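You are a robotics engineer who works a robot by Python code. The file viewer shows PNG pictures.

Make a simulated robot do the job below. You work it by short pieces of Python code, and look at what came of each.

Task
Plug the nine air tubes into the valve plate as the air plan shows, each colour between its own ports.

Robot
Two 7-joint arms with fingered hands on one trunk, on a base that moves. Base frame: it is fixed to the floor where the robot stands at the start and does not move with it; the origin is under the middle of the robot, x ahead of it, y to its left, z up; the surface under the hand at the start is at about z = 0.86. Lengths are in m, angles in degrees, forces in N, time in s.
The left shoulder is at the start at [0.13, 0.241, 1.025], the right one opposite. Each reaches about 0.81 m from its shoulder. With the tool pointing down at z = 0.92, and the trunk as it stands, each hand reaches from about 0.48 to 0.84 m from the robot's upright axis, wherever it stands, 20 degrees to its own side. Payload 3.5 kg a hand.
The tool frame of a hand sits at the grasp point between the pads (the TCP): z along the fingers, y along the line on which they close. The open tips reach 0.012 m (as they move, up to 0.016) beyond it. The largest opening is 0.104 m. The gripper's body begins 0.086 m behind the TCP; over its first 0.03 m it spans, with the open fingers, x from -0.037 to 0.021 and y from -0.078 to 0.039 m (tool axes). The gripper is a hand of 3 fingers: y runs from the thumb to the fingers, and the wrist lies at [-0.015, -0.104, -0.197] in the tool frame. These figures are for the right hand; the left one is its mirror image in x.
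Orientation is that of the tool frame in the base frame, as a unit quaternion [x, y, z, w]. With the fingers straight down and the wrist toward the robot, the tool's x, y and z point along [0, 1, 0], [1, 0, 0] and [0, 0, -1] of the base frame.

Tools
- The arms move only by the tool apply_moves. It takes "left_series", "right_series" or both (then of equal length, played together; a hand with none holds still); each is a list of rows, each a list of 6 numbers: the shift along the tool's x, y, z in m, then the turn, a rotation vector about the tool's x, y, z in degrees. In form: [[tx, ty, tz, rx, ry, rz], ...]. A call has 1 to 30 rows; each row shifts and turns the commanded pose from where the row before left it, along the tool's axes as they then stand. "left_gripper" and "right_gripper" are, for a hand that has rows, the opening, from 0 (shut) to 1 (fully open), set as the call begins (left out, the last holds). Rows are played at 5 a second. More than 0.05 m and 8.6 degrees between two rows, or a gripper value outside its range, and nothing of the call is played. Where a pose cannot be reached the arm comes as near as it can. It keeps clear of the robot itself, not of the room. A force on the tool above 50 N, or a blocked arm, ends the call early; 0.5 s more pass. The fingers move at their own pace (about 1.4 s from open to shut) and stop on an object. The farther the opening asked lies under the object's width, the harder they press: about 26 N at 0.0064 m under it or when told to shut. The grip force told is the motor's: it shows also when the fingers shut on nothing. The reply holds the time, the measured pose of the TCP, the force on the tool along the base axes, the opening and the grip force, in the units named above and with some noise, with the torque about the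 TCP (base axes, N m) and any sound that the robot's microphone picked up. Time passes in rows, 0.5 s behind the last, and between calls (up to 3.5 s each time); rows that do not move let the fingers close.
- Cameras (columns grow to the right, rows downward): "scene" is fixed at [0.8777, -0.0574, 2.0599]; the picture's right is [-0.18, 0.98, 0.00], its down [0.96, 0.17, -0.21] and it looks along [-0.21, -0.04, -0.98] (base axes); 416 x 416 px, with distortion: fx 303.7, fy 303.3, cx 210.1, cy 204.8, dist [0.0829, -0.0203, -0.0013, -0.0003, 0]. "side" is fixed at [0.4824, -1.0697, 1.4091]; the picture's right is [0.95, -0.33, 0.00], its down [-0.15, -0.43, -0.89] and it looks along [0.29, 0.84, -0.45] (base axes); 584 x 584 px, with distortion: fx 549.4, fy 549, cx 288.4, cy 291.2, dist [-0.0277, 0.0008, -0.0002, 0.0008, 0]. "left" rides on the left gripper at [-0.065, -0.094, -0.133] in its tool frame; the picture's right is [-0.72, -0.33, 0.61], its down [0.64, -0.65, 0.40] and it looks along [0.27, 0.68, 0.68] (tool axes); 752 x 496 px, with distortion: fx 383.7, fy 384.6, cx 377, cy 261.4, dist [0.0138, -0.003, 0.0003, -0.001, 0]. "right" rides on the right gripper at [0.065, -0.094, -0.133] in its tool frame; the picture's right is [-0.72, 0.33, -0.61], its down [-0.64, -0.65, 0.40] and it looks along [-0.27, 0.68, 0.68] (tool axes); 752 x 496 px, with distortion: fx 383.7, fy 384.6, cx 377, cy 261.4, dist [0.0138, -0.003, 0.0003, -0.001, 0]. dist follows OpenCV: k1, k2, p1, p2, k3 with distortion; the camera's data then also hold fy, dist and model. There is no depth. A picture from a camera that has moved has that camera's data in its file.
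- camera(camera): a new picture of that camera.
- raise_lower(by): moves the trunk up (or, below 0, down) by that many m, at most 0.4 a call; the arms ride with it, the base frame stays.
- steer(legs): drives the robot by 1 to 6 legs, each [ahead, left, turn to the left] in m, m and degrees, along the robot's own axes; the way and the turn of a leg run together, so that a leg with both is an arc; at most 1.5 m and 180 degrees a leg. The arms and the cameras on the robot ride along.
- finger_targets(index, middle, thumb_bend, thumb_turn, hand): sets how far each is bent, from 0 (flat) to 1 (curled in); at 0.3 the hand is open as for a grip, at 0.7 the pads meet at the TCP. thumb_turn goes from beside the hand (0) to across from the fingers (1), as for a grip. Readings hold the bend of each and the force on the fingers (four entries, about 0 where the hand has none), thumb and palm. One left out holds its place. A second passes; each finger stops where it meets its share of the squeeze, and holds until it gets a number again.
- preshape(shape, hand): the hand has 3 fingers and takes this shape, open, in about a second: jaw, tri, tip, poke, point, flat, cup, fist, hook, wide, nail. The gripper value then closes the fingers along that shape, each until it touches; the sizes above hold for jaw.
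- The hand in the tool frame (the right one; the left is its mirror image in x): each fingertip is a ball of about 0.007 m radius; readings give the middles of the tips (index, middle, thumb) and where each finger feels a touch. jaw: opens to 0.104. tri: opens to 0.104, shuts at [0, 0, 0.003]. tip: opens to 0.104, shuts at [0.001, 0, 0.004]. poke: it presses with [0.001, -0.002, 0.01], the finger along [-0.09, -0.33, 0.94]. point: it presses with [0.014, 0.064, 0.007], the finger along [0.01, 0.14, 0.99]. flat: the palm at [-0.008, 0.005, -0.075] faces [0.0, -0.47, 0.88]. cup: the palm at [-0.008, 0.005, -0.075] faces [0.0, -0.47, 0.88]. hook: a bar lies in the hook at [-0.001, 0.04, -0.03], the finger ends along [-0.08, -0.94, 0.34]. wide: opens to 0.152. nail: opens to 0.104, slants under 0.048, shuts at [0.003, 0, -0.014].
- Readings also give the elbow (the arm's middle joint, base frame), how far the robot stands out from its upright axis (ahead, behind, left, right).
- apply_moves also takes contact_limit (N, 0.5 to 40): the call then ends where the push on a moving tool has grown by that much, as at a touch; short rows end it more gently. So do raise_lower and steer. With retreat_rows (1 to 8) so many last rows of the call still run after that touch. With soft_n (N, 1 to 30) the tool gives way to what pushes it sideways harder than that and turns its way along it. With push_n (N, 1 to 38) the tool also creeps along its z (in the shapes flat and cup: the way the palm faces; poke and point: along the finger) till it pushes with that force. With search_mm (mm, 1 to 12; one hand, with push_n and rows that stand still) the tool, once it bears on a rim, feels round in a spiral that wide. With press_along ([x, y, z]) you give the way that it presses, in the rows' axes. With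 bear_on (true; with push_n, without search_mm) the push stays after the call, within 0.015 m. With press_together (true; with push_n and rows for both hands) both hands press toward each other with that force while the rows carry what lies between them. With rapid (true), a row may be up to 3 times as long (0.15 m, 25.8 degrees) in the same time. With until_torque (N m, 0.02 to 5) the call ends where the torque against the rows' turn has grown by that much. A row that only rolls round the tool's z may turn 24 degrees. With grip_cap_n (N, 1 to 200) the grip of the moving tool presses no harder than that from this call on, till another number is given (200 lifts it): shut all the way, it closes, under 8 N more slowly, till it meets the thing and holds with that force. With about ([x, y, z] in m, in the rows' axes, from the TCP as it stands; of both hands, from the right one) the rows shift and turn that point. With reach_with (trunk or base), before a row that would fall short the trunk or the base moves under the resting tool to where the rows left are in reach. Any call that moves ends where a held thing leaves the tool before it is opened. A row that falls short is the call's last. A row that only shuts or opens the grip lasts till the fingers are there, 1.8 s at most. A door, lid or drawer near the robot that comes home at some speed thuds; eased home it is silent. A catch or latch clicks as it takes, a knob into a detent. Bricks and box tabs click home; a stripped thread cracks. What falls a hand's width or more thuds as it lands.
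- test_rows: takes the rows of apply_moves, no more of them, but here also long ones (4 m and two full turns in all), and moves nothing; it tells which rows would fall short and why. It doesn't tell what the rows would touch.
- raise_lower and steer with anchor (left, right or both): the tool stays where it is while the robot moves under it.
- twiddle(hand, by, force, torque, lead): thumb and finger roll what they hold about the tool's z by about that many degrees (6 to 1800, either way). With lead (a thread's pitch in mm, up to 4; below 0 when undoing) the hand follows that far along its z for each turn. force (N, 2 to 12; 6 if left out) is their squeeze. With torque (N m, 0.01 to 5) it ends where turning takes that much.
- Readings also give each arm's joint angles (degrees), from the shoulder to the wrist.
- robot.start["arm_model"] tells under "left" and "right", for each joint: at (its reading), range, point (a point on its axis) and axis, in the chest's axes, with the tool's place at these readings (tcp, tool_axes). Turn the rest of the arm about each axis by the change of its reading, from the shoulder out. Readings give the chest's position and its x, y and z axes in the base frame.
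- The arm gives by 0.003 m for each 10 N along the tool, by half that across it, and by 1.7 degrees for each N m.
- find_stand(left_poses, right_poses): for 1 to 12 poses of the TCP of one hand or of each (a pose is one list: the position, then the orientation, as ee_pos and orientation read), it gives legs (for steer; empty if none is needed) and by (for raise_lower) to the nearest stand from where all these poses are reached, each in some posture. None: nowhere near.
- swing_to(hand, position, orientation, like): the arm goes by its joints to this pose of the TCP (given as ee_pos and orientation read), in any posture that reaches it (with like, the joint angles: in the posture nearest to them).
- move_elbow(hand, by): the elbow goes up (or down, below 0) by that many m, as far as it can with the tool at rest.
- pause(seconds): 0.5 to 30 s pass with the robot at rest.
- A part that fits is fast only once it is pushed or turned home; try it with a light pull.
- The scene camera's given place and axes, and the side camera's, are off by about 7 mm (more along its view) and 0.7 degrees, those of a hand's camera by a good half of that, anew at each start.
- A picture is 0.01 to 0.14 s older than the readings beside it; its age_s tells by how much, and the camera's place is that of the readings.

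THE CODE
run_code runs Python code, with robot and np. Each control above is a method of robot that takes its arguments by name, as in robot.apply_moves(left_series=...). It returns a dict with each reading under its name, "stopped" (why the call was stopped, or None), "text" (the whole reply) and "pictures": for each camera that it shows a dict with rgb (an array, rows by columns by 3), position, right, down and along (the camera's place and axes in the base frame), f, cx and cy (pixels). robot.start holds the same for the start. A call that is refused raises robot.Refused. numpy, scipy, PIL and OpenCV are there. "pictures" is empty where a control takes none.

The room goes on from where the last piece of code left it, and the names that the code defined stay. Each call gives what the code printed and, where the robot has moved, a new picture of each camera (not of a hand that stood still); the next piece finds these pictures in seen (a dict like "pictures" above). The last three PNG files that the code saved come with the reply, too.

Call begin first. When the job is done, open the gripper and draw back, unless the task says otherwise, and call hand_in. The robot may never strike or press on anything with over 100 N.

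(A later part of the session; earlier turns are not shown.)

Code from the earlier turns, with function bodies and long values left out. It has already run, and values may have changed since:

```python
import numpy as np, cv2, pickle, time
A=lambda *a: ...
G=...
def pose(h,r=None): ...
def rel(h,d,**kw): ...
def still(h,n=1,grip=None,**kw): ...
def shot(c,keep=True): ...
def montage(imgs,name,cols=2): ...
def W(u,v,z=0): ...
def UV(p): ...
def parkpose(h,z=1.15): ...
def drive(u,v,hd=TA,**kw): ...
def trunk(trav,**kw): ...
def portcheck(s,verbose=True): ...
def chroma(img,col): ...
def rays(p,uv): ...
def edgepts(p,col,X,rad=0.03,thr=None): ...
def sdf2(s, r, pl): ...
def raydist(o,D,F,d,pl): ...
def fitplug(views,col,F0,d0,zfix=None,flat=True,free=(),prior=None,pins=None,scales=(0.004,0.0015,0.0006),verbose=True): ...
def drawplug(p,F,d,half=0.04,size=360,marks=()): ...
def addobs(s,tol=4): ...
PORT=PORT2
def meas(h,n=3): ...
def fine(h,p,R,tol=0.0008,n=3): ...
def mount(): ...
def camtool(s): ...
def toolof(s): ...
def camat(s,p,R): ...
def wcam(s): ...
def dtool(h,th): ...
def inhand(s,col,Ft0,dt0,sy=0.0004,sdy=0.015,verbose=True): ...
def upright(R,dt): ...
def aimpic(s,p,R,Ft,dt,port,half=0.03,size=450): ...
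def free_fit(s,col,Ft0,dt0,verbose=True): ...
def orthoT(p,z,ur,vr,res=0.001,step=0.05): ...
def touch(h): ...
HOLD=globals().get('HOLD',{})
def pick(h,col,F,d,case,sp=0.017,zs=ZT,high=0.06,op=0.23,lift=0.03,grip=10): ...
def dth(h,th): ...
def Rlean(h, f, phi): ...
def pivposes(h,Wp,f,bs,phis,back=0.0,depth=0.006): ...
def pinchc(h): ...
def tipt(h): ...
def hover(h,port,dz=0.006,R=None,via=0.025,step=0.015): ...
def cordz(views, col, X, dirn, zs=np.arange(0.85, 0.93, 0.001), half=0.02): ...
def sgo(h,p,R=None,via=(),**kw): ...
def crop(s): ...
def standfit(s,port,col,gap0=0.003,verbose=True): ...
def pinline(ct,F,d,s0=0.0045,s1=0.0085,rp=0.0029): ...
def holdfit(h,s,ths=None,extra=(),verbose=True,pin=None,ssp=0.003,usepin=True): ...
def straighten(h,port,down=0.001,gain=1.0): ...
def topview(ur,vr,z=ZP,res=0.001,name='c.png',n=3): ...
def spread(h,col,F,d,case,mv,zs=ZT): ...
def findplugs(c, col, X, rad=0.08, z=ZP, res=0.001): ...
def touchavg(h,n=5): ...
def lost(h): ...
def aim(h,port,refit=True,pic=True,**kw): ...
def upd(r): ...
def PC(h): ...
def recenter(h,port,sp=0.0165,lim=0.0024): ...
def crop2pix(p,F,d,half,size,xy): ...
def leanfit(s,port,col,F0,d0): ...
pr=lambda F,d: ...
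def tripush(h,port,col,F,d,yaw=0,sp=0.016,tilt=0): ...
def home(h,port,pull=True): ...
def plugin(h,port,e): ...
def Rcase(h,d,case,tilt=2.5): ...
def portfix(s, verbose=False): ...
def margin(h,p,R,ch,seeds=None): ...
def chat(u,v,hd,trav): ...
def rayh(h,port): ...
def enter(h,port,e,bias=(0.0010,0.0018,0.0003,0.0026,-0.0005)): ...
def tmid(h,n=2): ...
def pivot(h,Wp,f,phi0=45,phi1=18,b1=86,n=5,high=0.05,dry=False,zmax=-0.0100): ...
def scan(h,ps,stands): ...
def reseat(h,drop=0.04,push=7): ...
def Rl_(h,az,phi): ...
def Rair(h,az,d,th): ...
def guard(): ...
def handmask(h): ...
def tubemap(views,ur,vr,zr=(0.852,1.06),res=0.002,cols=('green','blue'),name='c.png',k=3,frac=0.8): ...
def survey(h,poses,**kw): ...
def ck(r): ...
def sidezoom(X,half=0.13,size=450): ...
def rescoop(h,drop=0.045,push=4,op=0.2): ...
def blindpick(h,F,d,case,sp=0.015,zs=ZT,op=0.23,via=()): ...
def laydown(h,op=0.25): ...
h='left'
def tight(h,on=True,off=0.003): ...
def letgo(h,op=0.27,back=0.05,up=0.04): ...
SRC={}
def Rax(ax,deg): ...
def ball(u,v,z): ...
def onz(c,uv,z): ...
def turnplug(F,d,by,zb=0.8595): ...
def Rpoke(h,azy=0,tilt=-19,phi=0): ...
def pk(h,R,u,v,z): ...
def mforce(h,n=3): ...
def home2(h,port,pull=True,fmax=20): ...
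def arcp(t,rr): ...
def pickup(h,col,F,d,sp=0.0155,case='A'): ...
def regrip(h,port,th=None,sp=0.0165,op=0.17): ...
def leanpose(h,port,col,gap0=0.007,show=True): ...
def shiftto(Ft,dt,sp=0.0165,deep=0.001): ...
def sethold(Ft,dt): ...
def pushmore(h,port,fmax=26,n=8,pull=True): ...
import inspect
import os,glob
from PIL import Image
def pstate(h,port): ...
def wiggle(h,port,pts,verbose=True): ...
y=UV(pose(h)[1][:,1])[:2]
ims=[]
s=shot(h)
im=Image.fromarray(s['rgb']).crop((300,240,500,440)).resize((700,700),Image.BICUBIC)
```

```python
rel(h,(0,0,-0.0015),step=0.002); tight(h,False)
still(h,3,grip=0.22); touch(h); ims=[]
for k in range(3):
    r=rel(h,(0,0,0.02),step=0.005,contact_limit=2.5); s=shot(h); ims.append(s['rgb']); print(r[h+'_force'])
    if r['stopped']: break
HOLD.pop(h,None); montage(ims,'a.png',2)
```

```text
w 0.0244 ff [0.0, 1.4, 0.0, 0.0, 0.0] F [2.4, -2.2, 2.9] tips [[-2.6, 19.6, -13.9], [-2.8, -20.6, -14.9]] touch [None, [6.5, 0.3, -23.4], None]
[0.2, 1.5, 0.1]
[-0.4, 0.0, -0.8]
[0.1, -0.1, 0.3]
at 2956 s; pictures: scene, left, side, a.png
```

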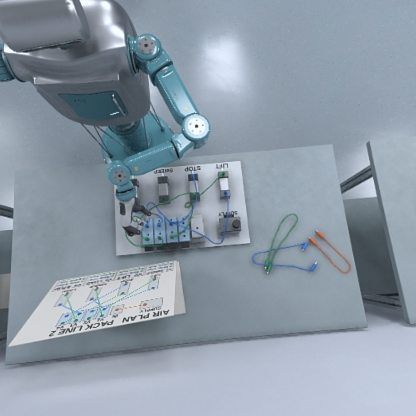

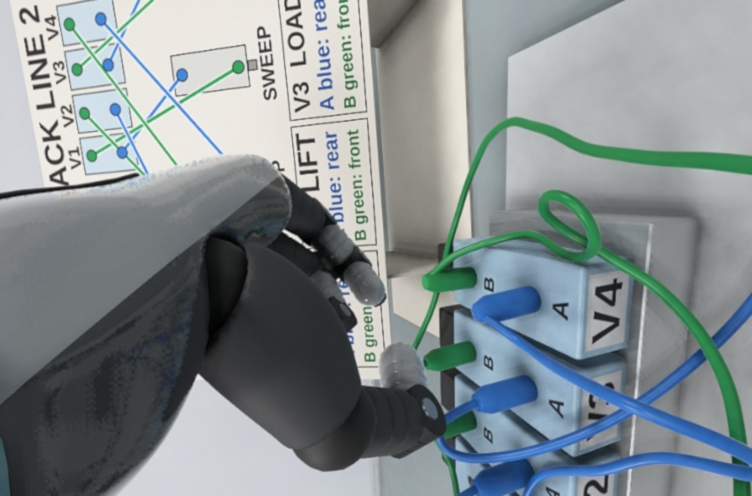

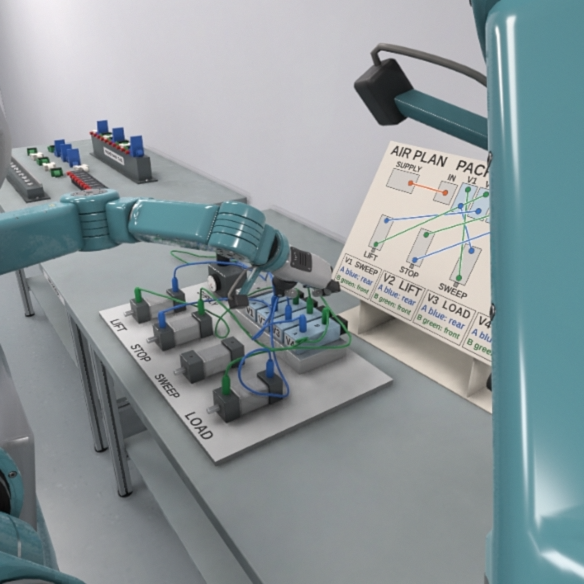

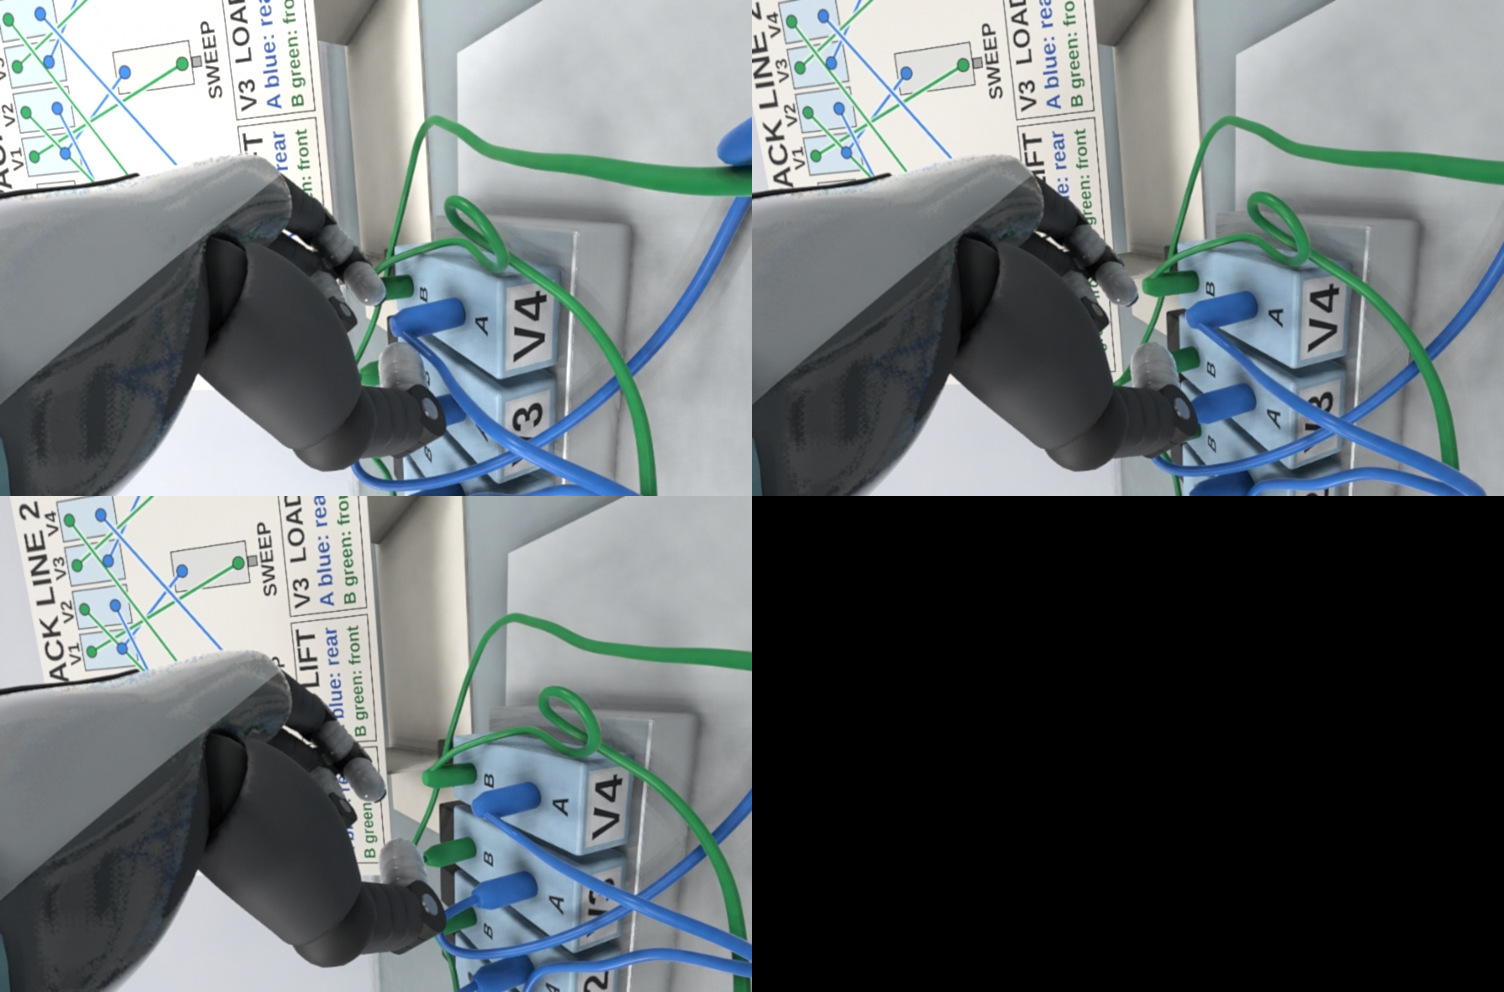

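```python
r=rel(h,(0,0,0.10),step=0.015,contact_limit=3); print(r[h+'_force'])
import types
fs=[n for n,f in globals().items() if isinstance(f,types.FunctionType) and n not in SRC]
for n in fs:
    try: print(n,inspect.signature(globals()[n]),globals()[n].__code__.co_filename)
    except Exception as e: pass
for n in ['tubemap','topview','pivot','pivposes','pick','spread','upright','sgo','drive','trunk','findplugs','portfix']:
    print(SRC[n])
```

```text
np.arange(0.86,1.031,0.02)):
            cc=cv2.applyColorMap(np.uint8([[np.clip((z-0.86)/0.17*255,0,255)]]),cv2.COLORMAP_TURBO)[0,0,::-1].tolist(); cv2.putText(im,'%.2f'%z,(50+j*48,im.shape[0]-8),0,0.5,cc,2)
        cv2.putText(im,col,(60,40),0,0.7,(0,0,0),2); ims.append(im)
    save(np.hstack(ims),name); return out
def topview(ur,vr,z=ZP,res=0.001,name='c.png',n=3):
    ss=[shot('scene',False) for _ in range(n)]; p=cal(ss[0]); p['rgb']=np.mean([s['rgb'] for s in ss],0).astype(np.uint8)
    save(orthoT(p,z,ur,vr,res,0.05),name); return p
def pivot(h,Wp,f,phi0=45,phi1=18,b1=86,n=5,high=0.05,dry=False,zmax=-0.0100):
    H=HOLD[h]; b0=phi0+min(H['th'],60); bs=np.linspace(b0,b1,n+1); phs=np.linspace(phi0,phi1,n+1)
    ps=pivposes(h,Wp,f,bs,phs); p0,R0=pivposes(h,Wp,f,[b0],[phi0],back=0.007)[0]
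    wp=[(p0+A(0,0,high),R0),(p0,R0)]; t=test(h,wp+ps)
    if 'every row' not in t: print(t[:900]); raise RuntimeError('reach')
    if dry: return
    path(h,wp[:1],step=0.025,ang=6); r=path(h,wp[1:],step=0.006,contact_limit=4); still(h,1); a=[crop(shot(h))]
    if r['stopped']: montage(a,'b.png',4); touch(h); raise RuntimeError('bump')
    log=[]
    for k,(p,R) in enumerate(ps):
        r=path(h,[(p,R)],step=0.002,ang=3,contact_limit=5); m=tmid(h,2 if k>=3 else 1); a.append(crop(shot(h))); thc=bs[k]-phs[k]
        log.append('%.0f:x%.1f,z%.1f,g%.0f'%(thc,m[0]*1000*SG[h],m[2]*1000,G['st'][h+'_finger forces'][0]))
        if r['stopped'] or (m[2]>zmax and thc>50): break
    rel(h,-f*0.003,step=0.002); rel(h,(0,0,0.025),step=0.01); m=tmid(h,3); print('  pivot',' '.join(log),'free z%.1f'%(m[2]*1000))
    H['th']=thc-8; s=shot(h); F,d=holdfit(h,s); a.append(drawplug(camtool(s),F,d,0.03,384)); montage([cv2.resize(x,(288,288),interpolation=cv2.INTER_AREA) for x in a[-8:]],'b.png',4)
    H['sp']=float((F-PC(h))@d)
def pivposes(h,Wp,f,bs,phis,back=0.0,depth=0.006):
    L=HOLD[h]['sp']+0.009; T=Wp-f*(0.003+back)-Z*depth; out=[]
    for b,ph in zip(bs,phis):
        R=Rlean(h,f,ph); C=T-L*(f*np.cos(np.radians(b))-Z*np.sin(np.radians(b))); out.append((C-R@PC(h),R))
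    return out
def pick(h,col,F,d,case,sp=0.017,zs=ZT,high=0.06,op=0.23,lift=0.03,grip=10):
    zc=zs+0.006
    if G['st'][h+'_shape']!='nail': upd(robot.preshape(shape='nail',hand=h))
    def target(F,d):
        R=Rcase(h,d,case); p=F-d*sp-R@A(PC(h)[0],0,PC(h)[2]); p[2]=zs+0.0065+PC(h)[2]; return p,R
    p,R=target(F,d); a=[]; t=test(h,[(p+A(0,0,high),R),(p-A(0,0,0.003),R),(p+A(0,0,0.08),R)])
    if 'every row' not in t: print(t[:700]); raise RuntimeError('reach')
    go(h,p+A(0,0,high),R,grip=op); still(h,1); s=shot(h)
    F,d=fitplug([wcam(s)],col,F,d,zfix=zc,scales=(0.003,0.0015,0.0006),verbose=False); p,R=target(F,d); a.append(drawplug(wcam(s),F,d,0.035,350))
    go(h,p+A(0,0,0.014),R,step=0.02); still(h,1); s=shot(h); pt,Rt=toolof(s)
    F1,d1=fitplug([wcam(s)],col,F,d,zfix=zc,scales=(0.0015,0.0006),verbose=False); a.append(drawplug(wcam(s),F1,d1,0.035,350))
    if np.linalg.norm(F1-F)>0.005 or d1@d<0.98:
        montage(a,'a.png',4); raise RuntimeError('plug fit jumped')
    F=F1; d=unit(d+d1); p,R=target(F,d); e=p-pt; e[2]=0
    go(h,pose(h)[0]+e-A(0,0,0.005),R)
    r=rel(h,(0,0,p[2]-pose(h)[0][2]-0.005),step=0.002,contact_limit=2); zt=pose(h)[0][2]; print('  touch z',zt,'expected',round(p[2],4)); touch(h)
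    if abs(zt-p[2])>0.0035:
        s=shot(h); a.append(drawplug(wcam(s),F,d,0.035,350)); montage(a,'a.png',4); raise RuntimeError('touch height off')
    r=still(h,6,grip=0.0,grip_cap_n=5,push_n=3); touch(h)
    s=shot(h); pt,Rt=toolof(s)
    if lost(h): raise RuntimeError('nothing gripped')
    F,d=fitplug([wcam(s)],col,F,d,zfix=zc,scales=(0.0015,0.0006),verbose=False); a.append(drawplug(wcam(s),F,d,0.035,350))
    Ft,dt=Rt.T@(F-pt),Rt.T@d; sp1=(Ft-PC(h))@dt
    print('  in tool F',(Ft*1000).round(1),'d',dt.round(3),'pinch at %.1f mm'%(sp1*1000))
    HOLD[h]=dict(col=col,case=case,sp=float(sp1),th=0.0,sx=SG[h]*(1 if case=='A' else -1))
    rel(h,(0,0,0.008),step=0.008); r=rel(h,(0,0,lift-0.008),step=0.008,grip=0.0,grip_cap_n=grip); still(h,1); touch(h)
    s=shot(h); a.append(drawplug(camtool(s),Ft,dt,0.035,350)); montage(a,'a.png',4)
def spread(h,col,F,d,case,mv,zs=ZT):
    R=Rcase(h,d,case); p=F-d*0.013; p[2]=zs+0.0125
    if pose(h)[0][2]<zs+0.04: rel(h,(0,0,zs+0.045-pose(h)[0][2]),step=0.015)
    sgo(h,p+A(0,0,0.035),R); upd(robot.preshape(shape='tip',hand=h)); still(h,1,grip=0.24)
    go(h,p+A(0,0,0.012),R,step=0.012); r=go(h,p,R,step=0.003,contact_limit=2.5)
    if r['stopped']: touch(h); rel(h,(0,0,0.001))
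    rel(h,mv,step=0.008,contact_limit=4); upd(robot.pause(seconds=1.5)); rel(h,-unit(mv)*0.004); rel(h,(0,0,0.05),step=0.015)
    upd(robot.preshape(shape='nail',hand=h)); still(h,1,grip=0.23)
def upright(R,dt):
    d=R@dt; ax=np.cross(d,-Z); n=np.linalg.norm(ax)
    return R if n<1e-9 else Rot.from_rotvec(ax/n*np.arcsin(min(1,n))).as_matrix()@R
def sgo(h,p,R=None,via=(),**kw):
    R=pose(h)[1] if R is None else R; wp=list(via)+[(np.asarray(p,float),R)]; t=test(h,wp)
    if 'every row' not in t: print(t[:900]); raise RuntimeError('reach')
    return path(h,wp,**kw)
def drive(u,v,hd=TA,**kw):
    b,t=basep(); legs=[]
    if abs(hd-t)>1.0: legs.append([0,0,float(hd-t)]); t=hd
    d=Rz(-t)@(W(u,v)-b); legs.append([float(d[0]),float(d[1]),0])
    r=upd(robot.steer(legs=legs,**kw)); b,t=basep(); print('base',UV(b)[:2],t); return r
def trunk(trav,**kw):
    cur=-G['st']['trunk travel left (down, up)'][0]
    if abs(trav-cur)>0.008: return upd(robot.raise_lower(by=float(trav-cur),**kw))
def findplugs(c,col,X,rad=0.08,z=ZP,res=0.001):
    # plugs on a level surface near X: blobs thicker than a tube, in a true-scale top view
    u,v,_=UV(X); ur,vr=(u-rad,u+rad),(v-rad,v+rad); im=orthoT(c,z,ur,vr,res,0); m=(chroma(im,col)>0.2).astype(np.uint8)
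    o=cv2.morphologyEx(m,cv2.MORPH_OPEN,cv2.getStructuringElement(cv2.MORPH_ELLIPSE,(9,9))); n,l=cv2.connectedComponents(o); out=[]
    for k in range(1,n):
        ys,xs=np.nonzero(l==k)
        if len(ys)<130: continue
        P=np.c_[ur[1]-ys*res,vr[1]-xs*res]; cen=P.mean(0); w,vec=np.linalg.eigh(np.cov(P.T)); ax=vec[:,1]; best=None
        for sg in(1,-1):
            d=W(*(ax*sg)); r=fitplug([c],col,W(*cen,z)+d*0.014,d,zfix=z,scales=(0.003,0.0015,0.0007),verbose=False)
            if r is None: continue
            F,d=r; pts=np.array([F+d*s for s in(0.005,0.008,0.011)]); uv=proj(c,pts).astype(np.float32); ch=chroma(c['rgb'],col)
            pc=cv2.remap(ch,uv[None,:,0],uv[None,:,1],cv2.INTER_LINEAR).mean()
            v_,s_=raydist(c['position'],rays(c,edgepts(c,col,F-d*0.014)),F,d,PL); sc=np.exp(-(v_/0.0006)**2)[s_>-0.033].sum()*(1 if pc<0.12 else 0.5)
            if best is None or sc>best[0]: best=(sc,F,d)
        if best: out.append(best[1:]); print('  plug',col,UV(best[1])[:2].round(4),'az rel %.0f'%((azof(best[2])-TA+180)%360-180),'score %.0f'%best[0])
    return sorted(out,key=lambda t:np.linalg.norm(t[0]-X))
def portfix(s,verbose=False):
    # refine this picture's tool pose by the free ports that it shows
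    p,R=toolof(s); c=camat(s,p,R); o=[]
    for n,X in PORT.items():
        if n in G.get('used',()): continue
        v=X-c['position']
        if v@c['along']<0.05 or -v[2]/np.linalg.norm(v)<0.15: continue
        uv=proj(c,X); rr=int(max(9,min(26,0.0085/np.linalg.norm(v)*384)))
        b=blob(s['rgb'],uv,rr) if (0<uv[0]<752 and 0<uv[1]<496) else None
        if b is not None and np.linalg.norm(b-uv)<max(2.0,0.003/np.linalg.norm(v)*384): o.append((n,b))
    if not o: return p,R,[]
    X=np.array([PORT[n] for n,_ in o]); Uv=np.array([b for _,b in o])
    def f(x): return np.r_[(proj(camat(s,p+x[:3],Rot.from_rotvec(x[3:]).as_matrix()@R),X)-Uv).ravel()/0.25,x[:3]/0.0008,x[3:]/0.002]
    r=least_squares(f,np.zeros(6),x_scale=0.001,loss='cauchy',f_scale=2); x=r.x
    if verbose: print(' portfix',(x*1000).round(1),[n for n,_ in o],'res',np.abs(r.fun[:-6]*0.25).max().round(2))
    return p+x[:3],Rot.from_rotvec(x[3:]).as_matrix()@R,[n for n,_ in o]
at 2960 s; pictures: scene, left, side
```

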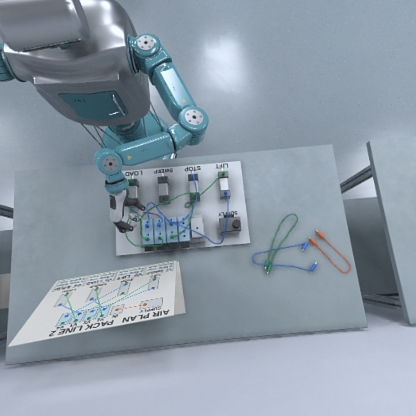

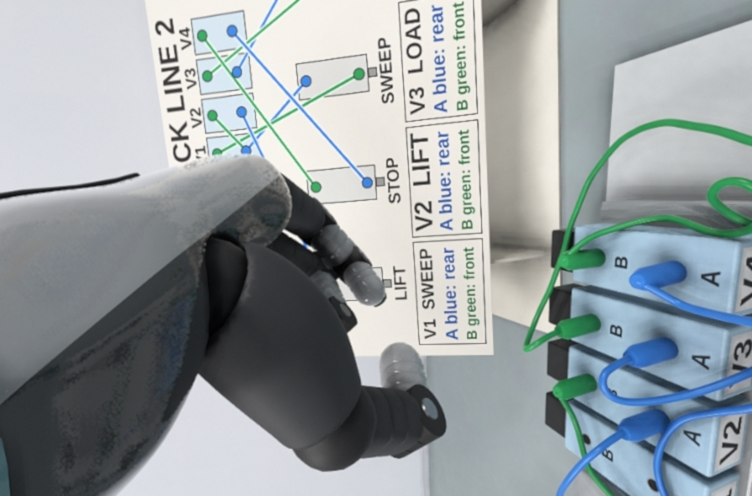

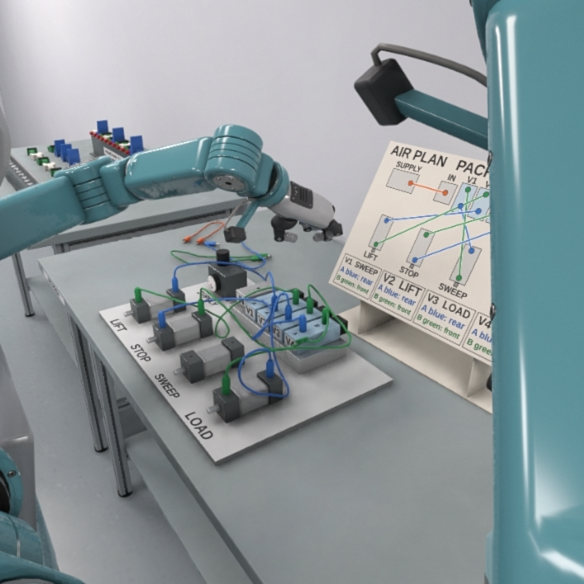

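```python
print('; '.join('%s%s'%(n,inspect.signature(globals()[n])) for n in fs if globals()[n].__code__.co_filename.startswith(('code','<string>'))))
import re
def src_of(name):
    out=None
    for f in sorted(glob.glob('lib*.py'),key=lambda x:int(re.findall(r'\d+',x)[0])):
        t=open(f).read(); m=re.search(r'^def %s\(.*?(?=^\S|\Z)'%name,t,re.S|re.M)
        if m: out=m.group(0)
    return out
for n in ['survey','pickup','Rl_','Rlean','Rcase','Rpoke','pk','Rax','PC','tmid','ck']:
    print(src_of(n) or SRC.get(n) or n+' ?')
```

```text
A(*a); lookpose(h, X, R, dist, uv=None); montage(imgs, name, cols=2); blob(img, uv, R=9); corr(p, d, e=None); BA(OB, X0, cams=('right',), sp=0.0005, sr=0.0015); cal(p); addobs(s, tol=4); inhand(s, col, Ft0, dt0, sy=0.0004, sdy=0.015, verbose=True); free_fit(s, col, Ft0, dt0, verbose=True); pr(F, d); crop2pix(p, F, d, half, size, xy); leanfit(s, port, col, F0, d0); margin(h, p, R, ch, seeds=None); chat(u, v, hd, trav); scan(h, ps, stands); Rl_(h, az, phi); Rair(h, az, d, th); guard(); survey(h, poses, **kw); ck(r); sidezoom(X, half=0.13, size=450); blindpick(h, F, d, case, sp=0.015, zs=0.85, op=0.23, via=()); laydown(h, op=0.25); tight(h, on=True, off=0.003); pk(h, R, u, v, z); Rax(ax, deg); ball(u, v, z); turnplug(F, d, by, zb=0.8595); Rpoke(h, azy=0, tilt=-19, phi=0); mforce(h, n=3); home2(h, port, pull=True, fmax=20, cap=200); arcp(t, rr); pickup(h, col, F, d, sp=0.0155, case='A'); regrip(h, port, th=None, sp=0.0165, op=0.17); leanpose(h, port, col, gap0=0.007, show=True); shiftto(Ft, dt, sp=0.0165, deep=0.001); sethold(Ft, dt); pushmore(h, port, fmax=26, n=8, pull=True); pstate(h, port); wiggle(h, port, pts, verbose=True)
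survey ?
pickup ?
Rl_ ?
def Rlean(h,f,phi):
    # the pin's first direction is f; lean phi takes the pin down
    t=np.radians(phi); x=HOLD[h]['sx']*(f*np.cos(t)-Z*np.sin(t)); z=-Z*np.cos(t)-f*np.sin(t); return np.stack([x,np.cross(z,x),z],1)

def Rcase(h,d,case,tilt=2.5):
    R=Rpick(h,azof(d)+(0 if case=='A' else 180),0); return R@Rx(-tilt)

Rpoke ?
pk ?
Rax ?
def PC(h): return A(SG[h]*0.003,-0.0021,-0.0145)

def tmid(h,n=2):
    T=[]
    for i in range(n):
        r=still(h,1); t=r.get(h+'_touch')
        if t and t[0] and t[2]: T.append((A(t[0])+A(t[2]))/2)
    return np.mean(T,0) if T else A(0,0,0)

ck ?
at 2960 s; pictures: none, as the robot has not moved
```

```python
import dis
print(SRC['tubemap'])
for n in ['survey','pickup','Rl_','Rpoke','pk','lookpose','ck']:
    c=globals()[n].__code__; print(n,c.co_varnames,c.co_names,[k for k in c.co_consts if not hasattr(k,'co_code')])
for az,ph in [(-122,42),(-90,35),(-90,0)]:
    R=Rl_('left',az,ph); print(az,ph,[UV(R[:,i]).round(2) for i in range(3)])
print(SRC['shot']); print(SRC['path']); print(SRC['test'])
```

```text
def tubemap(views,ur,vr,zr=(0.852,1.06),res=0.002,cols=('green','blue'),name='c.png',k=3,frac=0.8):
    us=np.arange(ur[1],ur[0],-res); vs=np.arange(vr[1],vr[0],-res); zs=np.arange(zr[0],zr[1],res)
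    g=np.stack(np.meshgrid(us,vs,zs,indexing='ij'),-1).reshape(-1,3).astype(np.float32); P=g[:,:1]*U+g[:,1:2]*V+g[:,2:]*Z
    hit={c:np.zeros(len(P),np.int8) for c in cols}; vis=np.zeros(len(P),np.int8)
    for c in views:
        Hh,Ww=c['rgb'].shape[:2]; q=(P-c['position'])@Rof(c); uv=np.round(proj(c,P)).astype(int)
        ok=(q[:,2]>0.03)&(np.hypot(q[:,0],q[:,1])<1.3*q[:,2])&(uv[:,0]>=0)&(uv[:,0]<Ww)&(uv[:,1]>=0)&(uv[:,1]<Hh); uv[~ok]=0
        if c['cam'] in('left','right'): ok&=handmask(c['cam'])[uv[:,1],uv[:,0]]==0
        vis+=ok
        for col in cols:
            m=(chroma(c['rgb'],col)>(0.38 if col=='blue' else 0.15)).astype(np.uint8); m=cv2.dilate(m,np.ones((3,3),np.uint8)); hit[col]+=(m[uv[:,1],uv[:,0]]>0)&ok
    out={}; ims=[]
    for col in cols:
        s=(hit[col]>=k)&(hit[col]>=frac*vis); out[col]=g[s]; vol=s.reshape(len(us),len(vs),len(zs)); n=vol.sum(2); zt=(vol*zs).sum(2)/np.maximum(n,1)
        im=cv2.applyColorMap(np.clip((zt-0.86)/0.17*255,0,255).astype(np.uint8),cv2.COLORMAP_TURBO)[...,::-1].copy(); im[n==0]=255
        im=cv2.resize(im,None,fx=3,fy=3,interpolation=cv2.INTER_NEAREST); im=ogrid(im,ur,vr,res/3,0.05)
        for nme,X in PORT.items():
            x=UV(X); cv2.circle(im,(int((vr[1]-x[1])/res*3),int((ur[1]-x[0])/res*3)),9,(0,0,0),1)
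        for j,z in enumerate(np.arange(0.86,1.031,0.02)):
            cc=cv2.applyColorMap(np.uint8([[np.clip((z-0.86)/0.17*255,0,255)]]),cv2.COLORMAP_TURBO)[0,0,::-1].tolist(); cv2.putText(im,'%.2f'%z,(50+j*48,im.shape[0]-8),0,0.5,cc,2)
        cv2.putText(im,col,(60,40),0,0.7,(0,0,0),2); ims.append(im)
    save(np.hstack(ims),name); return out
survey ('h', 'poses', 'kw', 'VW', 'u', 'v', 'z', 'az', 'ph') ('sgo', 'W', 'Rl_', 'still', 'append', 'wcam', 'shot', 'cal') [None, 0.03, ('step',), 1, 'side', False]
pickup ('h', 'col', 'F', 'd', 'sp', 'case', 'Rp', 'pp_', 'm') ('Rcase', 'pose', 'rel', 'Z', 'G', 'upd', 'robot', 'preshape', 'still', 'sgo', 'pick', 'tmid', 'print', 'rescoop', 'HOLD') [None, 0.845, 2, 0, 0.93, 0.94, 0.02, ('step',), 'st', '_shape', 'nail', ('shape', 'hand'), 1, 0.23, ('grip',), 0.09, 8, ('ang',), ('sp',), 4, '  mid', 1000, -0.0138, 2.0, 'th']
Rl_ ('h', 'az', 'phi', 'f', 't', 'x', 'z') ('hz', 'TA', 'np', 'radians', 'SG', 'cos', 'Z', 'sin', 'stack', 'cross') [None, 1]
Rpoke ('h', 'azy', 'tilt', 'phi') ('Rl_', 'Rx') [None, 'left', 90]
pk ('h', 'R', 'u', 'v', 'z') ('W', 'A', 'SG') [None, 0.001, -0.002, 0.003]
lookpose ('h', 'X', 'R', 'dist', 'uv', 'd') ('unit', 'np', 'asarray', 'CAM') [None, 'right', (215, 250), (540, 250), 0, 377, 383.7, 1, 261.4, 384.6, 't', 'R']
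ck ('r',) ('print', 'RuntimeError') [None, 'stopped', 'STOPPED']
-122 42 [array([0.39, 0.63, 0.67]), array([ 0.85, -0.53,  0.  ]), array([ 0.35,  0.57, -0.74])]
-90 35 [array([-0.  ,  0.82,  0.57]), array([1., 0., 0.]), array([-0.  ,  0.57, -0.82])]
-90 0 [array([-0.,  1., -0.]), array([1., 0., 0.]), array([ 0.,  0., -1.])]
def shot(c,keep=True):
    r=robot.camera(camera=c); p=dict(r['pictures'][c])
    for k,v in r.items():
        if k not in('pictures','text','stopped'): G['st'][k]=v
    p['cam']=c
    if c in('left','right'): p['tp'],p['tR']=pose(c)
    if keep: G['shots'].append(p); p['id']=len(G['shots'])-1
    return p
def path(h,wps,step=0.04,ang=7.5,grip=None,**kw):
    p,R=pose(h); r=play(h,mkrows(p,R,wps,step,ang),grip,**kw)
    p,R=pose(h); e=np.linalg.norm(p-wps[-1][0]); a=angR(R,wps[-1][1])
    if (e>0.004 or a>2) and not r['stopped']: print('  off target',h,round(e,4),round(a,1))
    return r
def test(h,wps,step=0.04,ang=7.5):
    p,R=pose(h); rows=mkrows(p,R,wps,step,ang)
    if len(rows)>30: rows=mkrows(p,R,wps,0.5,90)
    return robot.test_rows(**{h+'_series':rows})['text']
at 2960 s; pictures: none, as the robot has not moved
```

```python
sgo(h,W(0.56,-0.42,1.12),Rl_(h,-90,10),step=0.03)
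drive(-0.04,-0.55); trunk(0.29)
VW=survey(h,[(0.52,-0.45,1.07,-90,0),(0.50,-0.30,1.07,-90,0),(0.50,-0.18,1.07,-110,-5),(0.60,-0.20,1.10,-135,-10),(0.58,-0.36,1.12,-80,-22),(0.47,-0.36,1.12,-80,-22),(0.44,-0.25,1.12,-100,-22)])
TM=tubemap(VW,(0.45,0.78),(-0.53,-0.12))
montage([c['rgb'] for c in VW[:4]],'a.png',2)
```

```text
base [-0.0409 -0.5479] 15.2
  off target left 0.0046 0.6
at 2979 s; pictures: scene, right, left, side, c.png, a.png
```

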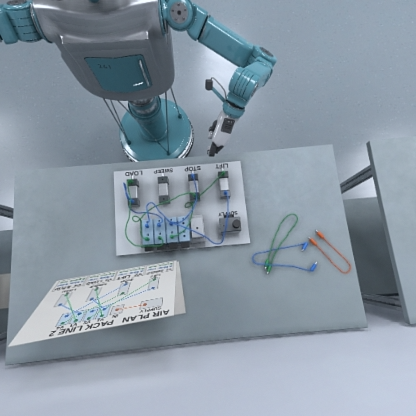

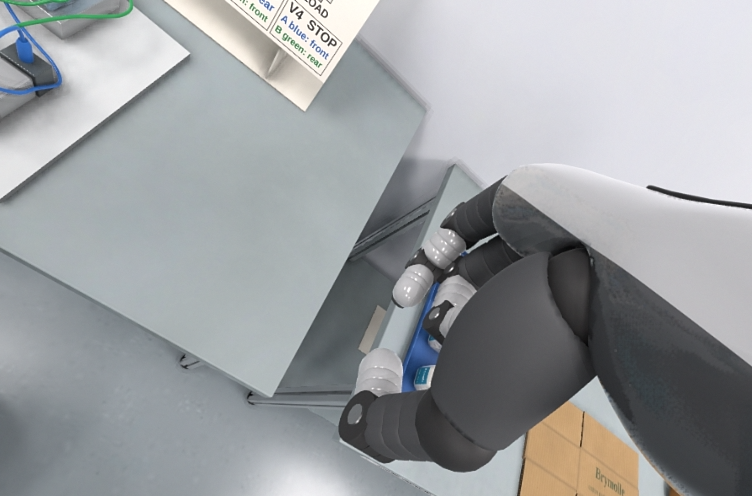

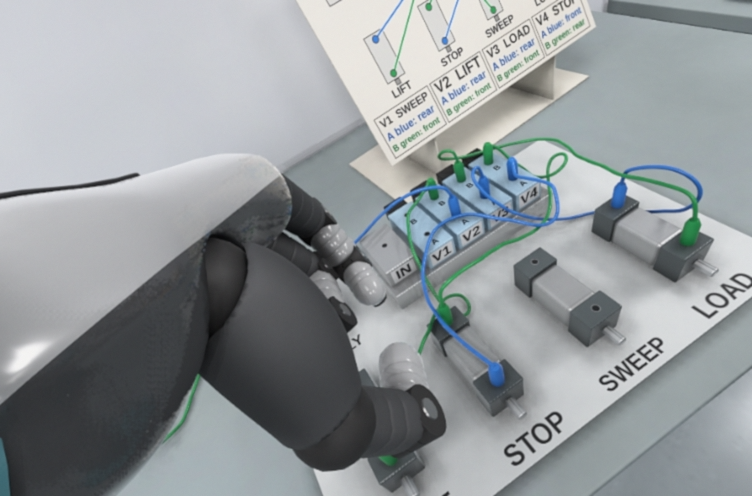

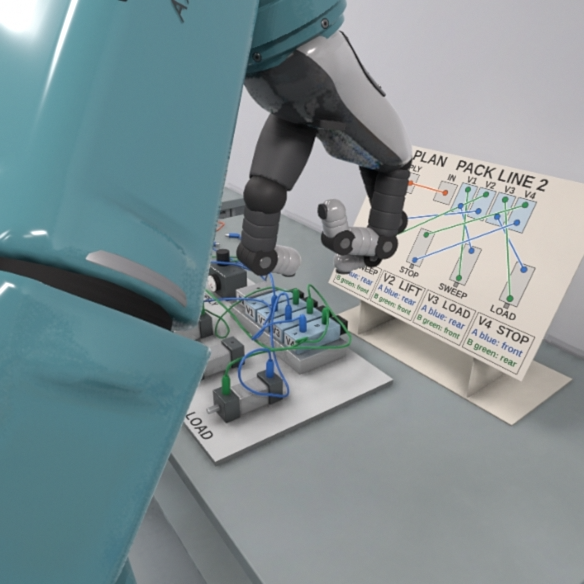

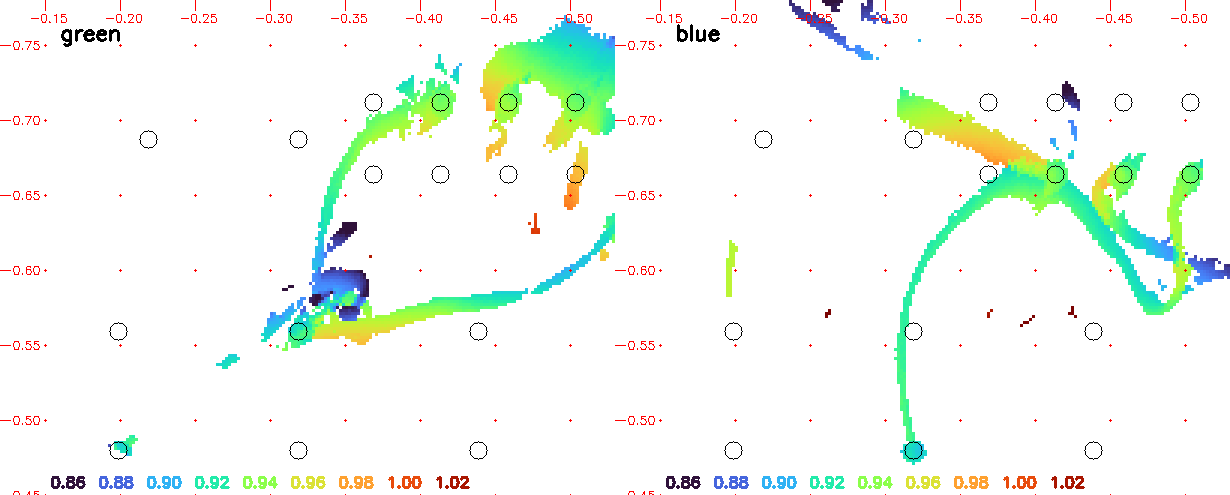

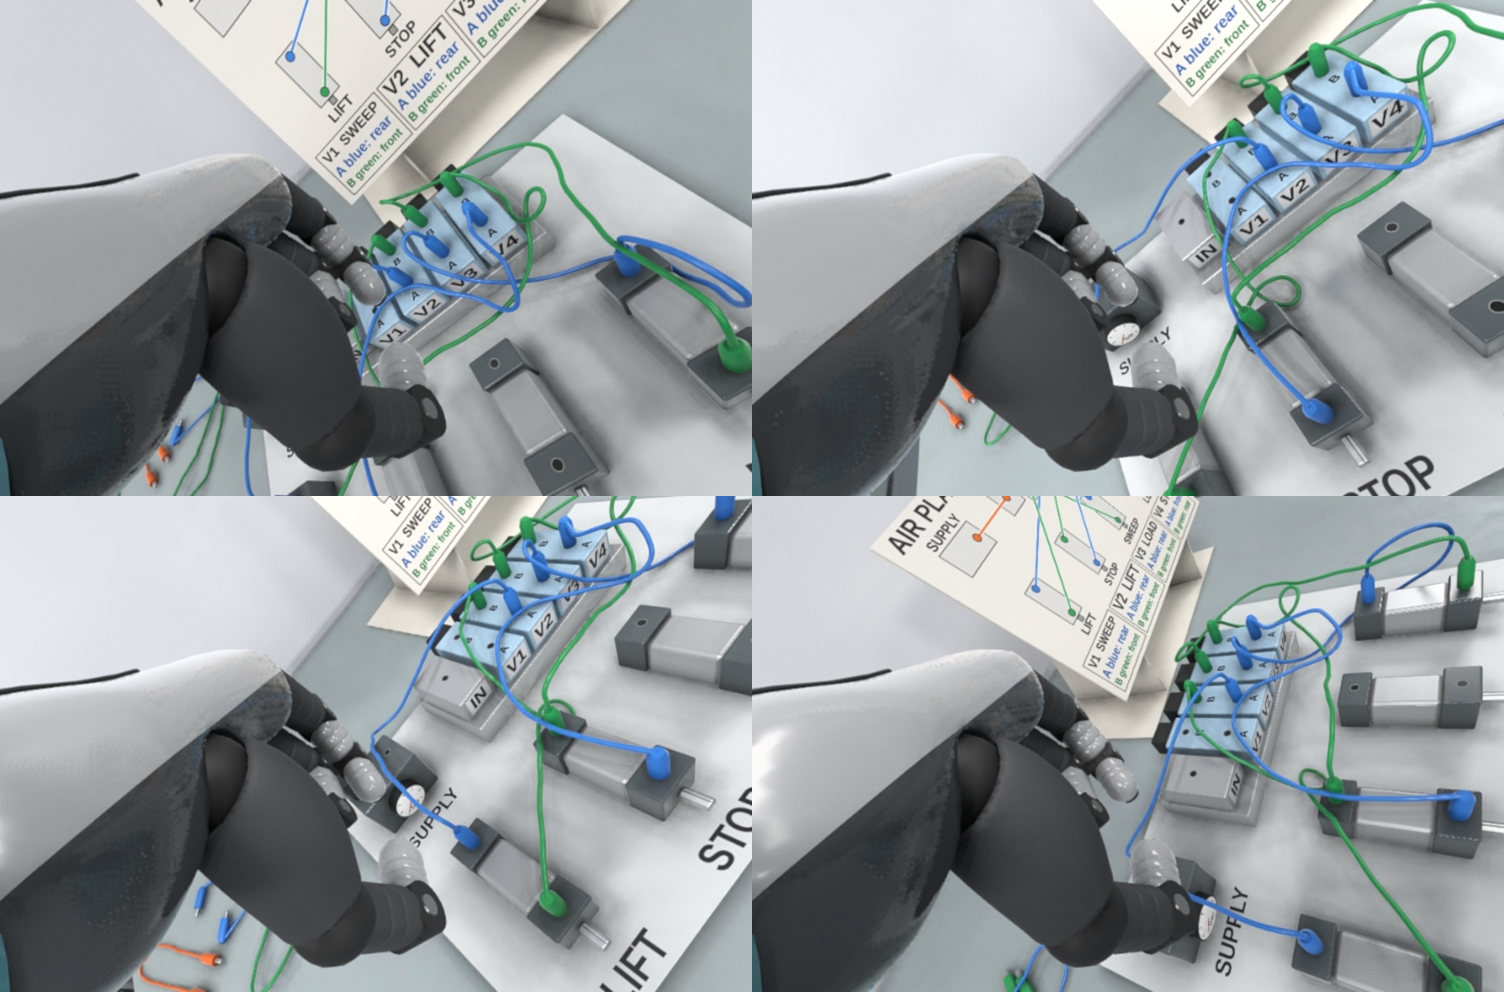

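```python
print({k:UV(v).round(4).tolist() for k,v in PORT.items() if k in('IN','SUP','V1A','V1B','SWEEPr','SWEEPf')})
VW2=survey(h,[(0.56,-0.17,1.04,-135,-10),(0.55,-0.12,1.04,-110,-20),(0.62,-0.08,1.04,-150,-15)])
zI=PORT['IN'][2]
ims=[orthoT(c,zI,(0.60,0.78),(-0.40,-0.14),0.0005,0.02) for c in VW2[:3]]
montage(ims,'b.png',3)
montage([c['rgb'] for c in VW2[:3]],'a.png',2)
```

```text
{'IN': [0.6867, -0.3189, 0.9207], 'SUP': [0.6868, -0.219, 0.9207], 'SWEEPf': [0.4797, -0.4388, 0.9006], 'SWEEPr': [0.5587, -0.4388, 0.9005], 'V1A': [0.6636, -0.3689, 0.9207], 'V1B': [0.7116, -0.3689, 0.9207]}
left hand would fall short: row 2, 3, 4, 5, 6 (row 2: the arm is stretched; short by 0.007 m and 3.0 degrees; no clear posture reaches the last pose from here; it does with the base 0.2 m ahead and 0.0 to the left; with reach_with the robot looks for a place from which the rows are in reach)
left fingertips at the last pose, as now bent (base frame): [[0.632, 0.076, 1.054], [0.629, 0.106, 1.083], [0.604, 0.104, 1.055]]
Traceback (most recent call last):
  File "code297", line 2, in <module>
    VW2=survey(h,[(0.56,-0.17,1.04,-135,-10),(0.55,-0.12,1.04,-110,-20),(0.62,-0.08,1.04,-150,-15)])
  File "code150", line 8, in survey
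    sgo(h,W(u,v,z),Rl_(h,az,ph),step=0.03); still(h,1); VW.append(wcam(shot(h)))
    ~~~^^^^^^^^^^^^^^^^^^^^^^^^^^^^^^^^^^^
RuntimeError: reach
at 2983 s; pictures: scene, left, side
```

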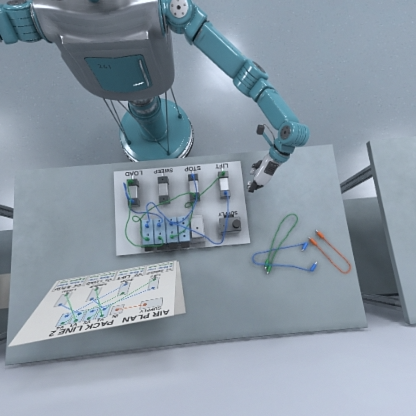

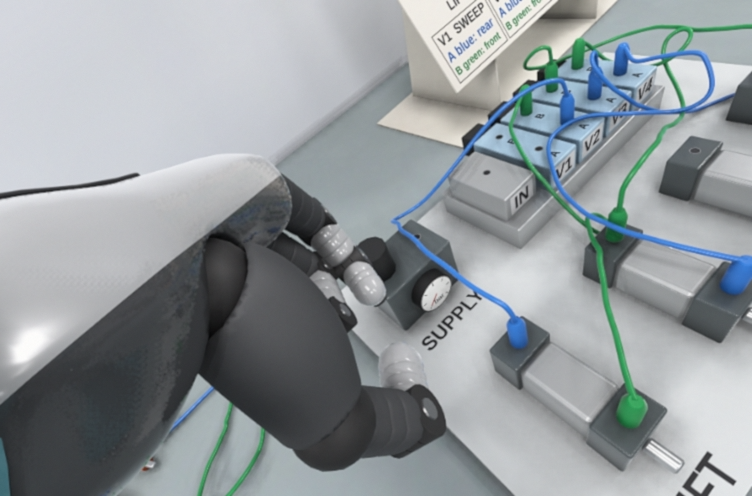

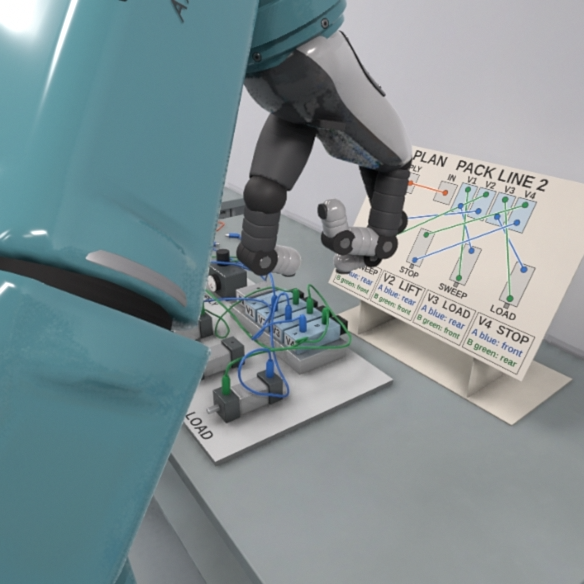

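```python
drive(0.05,-0.42)
VW2=survey(h,[(0.56,-0.17,1.04,-135,-10),(0.55,-0.12,1.04,-110,-20),(0.62,-0.08,1.04,-150,-15),(0.52,-0.22,1.05,-85,-20),(0.56,-0.05,1.10,-115,-25)])
zI=PORT['IN'][2]
ims=[orthoT(c,zI,(0.60,0.78),(-0.40,-0.14),0.0005,0.02) for c in VW2[:3]]
montage(ims,'b.png',3)
montage([c['rgb'] for c in VW2[:4]],'a.png',2)
TM=tubemap(VW2+VW[1:],(0.52,0.78),(-0.45,-0.12),cols=('blue',))
```

```text
base [ 0.0505 -0.4232] 15.2
at 2995 s; pictures: scene, right, left, side, b.png, a.png, c.png
```

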